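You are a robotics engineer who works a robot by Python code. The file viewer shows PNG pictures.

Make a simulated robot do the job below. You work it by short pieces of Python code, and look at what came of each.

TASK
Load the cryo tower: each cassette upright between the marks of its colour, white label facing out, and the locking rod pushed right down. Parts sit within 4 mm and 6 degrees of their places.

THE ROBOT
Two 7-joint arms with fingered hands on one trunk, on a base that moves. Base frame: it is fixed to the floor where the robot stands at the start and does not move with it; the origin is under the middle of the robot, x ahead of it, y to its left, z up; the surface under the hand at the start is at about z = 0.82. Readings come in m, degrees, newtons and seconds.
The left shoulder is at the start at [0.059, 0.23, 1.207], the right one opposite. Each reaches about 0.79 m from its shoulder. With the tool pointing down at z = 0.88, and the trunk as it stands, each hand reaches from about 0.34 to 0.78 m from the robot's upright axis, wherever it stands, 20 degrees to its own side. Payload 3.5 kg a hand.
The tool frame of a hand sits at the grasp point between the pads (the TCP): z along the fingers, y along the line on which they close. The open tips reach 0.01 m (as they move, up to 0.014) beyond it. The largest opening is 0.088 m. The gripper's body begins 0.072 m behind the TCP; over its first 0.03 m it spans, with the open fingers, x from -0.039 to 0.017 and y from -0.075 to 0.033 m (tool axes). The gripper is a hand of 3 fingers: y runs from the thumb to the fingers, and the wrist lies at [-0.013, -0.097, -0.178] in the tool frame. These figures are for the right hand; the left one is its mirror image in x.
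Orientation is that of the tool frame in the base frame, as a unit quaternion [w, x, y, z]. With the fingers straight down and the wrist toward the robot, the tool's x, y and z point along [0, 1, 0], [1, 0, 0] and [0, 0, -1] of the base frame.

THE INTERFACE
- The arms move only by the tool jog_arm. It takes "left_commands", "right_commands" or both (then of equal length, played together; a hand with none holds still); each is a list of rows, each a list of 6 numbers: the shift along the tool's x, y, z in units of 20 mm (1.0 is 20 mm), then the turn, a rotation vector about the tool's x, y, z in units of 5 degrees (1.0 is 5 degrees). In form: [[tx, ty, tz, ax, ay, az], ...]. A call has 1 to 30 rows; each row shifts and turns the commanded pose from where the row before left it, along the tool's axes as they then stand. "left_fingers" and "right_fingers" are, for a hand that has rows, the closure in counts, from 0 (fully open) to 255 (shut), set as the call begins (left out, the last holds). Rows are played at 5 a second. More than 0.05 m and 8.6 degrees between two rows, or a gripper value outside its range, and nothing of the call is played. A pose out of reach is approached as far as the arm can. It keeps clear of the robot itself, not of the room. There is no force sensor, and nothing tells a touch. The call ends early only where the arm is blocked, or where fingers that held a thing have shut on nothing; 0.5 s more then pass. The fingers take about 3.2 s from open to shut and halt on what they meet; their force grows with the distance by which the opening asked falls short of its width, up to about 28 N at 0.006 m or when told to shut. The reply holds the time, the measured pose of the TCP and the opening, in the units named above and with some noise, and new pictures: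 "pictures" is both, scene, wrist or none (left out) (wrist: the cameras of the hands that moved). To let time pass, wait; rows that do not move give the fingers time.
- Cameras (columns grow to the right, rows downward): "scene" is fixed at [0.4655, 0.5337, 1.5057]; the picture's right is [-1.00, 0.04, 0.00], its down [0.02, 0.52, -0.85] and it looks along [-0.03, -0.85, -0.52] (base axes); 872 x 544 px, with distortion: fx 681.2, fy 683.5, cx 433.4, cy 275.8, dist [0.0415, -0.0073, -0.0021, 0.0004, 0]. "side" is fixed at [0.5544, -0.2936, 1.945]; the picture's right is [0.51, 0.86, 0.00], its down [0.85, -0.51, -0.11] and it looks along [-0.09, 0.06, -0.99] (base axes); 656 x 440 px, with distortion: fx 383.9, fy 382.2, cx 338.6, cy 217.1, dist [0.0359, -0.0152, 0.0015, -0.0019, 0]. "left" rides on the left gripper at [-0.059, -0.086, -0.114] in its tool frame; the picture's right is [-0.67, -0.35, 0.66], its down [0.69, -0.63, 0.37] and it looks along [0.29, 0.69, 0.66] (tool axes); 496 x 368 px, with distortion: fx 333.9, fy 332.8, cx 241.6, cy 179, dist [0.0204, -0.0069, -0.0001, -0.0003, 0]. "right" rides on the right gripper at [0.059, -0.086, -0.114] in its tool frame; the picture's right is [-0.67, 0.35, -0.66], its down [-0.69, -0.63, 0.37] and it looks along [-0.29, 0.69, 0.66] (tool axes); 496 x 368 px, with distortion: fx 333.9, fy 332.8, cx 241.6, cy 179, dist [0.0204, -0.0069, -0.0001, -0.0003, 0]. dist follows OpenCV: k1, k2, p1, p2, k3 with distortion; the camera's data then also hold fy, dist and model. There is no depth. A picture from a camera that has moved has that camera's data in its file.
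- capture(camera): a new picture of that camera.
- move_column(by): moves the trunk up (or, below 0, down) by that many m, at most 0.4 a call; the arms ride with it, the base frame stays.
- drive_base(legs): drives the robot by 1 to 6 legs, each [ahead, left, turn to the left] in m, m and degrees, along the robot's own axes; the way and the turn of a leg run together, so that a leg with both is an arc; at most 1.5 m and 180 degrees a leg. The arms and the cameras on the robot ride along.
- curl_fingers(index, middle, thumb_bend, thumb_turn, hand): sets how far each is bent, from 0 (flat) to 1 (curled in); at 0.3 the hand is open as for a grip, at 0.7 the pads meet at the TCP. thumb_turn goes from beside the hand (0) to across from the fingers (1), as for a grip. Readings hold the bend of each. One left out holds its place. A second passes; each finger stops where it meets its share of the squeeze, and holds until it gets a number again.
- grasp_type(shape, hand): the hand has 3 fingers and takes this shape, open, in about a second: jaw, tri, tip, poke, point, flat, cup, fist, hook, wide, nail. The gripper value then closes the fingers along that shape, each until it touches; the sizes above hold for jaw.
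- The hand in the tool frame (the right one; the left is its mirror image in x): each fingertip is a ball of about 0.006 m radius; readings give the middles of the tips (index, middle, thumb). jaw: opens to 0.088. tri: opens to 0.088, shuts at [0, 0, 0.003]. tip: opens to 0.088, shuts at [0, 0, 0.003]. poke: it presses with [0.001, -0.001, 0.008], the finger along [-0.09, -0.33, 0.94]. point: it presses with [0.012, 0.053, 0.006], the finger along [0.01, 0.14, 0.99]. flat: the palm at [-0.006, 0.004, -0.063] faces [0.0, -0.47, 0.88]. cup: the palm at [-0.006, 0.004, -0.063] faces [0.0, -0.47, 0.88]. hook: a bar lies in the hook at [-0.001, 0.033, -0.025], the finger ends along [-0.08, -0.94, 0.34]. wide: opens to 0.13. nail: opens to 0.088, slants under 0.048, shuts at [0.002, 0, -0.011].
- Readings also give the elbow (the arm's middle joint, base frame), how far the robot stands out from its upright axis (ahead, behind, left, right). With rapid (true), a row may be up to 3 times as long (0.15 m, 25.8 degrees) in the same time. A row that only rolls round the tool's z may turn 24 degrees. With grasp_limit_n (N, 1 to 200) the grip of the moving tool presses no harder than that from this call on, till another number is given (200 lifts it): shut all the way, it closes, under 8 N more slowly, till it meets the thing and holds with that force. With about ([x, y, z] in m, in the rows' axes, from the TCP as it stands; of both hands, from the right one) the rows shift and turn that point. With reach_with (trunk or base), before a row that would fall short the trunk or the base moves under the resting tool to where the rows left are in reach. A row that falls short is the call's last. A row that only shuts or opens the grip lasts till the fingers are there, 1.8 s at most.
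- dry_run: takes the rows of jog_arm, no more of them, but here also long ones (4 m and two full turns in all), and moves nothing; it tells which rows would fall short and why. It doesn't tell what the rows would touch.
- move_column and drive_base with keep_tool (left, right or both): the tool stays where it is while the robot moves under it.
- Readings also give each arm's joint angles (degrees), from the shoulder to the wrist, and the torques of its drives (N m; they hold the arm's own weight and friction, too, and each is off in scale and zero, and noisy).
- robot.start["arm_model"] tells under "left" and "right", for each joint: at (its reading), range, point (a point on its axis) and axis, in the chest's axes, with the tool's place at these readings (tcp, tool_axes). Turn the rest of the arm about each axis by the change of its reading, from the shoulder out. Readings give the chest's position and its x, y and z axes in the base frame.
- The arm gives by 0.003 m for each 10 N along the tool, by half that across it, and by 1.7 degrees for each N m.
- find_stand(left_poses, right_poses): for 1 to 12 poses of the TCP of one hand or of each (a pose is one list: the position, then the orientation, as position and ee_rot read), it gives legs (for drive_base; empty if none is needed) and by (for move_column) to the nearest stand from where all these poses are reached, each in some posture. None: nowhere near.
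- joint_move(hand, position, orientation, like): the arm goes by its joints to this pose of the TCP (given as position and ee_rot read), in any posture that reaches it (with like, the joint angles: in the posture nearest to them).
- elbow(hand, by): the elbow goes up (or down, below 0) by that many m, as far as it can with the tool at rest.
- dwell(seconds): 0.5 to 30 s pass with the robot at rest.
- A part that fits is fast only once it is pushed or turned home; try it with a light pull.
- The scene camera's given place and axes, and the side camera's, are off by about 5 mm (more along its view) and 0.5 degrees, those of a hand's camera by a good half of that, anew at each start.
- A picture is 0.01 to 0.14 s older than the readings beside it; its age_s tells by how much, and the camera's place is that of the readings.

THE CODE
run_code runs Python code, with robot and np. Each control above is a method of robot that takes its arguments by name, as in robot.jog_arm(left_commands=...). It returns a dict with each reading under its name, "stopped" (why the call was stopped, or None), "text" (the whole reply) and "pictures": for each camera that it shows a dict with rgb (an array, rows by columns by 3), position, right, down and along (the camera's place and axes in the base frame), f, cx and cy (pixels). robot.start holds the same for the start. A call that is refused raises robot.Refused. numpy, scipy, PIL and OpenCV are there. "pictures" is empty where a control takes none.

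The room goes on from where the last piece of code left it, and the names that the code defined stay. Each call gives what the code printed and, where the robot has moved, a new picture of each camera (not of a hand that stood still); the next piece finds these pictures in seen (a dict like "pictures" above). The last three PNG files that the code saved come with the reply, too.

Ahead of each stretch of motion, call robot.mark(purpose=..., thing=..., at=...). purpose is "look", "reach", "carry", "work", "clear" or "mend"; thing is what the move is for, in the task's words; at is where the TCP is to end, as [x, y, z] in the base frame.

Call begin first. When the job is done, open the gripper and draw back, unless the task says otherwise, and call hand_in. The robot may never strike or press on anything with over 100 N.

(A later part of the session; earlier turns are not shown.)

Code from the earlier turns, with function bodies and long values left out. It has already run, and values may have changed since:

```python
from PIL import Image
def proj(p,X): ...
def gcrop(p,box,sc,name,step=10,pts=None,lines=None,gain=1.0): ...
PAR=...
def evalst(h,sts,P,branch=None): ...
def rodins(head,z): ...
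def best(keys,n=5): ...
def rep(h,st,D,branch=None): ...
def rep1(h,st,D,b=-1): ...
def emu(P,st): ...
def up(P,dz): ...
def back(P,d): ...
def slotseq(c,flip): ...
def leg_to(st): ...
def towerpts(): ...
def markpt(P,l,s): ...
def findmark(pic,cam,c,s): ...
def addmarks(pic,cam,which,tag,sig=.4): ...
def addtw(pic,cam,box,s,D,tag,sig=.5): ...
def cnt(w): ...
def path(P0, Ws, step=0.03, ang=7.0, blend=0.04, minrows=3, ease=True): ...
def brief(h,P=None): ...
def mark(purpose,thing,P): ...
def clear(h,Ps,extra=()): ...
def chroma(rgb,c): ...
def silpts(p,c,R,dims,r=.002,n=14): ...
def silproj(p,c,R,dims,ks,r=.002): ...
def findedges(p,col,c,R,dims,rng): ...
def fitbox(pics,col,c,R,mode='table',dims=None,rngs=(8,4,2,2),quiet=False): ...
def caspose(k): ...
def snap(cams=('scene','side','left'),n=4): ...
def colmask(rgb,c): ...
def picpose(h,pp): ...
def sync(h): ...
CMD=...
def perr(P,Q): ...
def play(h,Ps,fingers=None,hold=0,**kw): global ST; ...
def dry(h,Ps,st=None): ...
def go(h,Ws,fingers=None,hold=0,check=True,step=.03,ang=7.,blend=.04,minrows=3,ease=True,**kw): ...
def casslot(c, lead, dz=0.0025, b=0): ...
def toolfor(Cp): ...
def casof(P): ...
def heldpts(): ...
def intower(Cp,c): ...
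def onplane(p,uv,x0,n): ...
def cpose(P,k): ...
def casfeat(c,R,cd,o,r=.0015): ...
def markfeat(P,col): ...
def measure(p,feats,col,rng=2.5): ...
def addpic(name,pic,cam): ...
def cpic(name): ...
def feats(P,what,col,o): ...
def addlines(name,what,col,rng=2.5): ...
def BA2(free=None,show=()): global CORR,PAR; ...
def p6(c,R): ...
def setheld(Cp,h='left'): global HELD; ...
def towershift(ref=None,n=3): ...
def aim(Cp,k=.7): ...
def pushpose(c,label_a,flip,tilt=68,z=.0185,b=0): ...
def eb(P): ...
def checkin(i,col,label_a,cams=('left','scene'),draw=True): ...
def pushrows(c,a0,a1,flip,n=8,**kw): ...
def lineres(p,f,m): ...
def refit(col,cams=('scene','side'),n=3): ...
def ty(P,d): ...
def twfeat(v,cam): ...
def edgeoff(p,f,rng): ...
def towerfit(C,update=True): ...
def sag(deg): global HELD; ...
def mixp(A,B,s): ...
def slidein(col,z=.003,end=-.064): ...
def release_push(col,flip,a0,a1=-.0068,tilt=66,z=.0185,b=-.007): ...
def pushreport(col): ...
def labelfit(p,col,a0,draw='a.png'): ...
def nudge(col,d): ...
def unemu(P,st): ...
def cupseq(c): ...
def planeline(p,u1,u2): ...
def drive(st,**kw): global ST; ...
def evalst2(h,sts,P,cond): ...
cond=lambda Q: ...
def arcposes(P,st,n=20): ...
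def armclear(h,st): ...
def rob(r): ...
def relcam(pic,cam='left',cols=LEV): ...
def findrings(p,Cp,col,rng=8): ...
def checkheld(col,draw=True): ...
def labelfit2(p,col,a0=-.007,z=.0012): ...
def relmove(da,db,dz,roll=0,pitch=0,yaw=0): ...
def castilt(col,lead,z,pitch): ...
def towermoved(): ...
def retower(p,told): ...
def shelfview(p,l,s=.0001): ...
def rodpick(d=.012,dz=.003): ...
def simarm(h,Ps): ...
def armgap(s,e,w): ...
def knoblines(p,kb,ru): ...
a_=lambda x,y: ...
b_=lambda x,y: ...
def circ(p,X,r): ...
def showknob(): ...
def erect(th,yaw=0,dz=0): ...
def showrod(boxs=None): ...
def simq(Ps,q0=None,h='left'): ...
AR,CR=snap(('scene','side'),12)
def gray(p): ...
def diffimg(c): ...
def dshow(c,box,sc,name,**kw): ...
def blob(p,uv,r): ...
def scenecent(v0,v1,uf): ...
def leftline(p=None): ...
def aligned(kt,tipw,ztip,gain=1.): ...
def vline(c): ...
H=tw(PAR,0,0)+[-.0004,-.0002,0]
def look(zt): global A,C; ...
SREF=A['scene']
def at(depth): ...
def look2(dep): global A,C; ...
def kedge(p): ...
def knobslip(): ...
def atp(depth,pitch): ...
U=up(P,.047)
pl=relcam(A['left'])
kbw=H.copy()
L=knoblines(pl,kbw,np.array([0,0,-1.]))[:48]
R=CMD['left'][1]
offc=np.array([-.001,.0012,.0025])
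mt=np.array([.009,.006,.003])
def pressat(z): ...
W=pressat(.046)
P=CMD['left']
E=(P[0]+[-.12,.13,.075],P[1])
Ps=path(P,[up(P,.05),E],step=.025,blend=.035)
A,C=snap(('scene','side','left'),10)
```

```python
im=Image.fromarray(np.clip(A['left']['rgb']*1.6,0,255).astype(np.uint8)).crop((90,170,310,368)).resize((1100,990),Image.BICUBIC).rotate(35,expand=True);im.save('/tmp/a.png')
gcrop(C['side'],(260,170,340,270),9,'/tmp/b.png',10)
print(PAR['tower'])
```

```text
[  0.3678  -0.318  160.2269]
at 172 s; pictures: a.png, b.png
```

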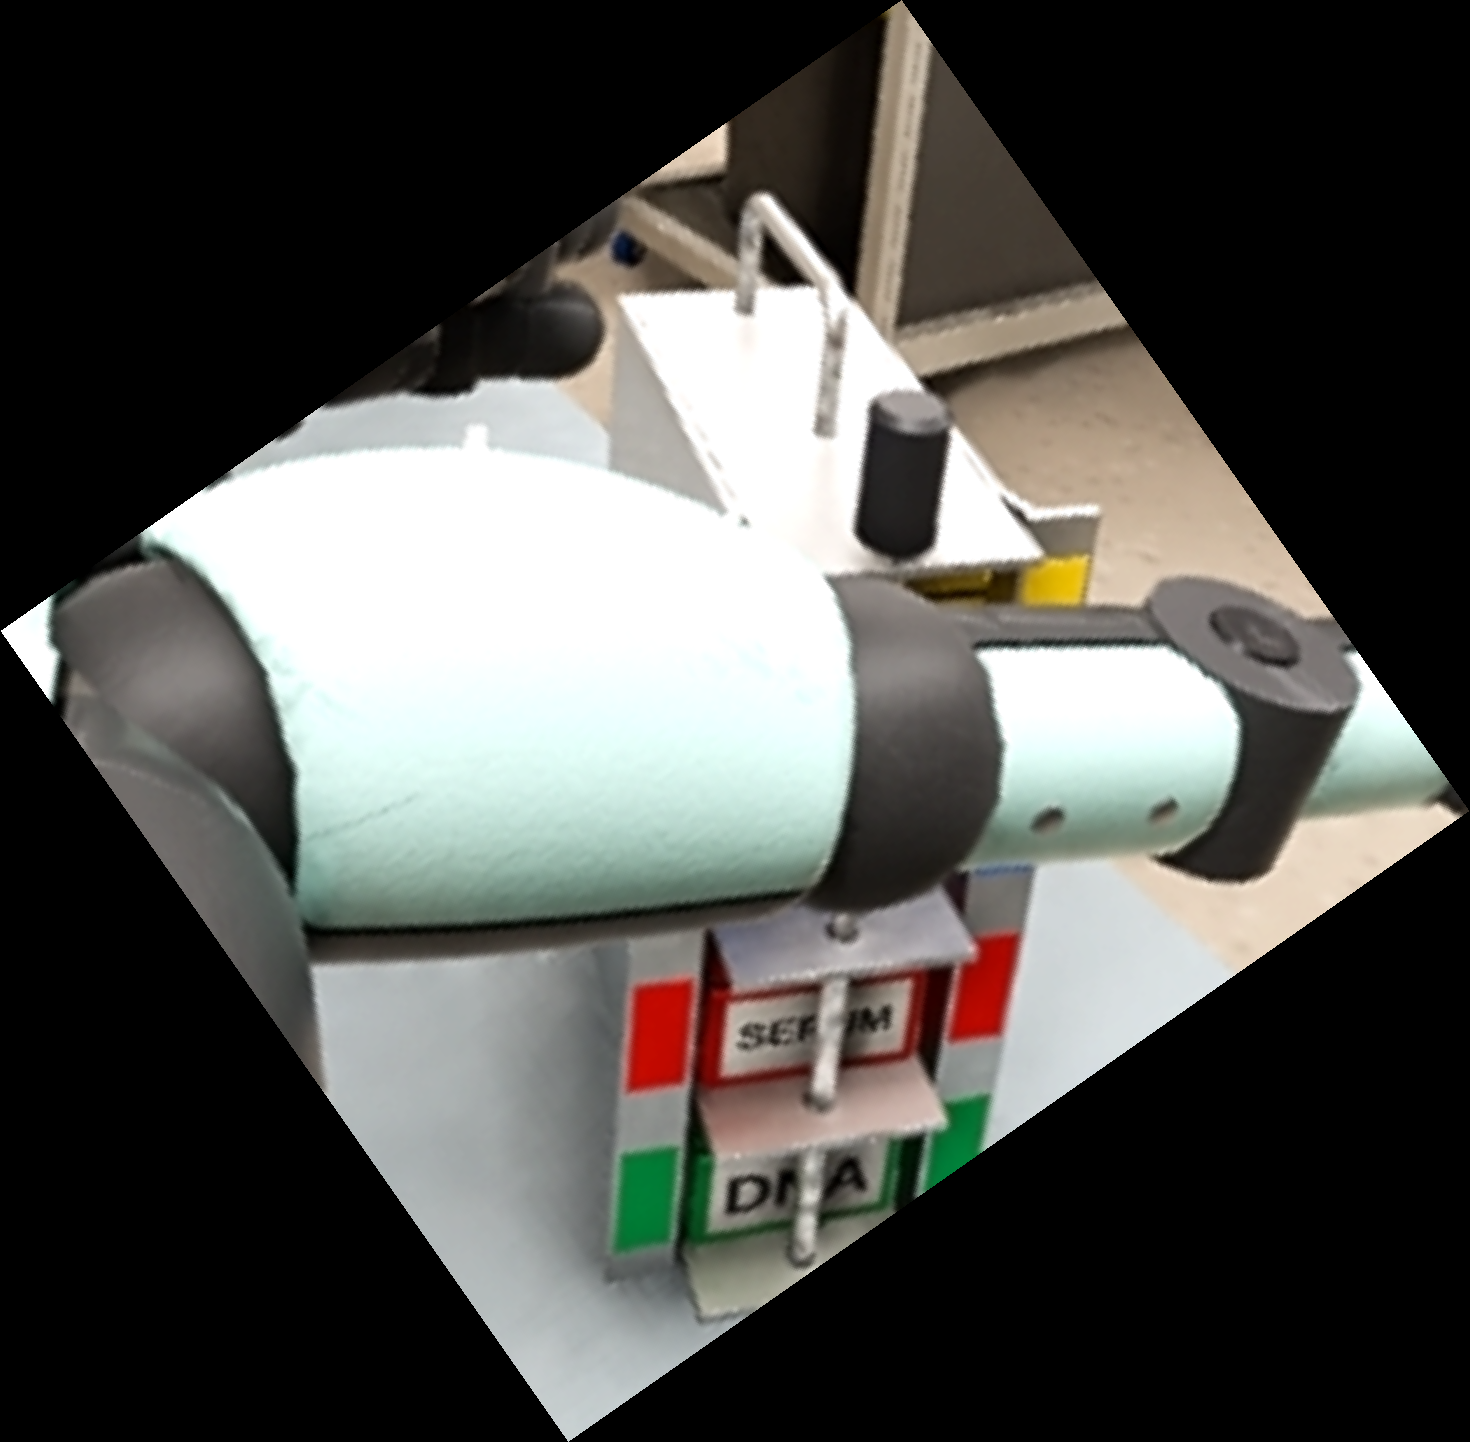

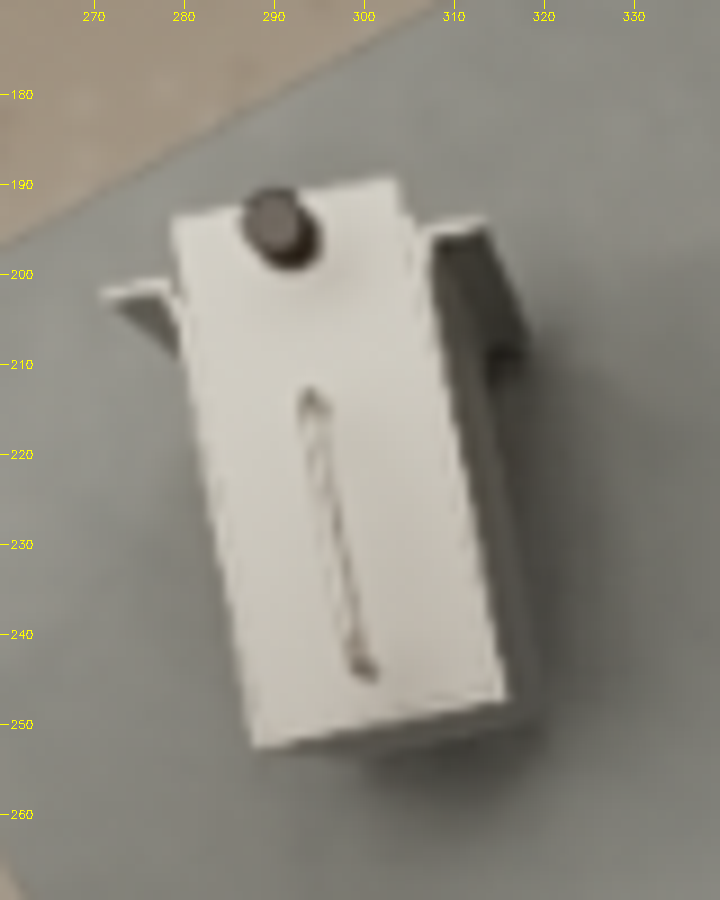

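Request:
hand_in()

```text
Handed in.
```

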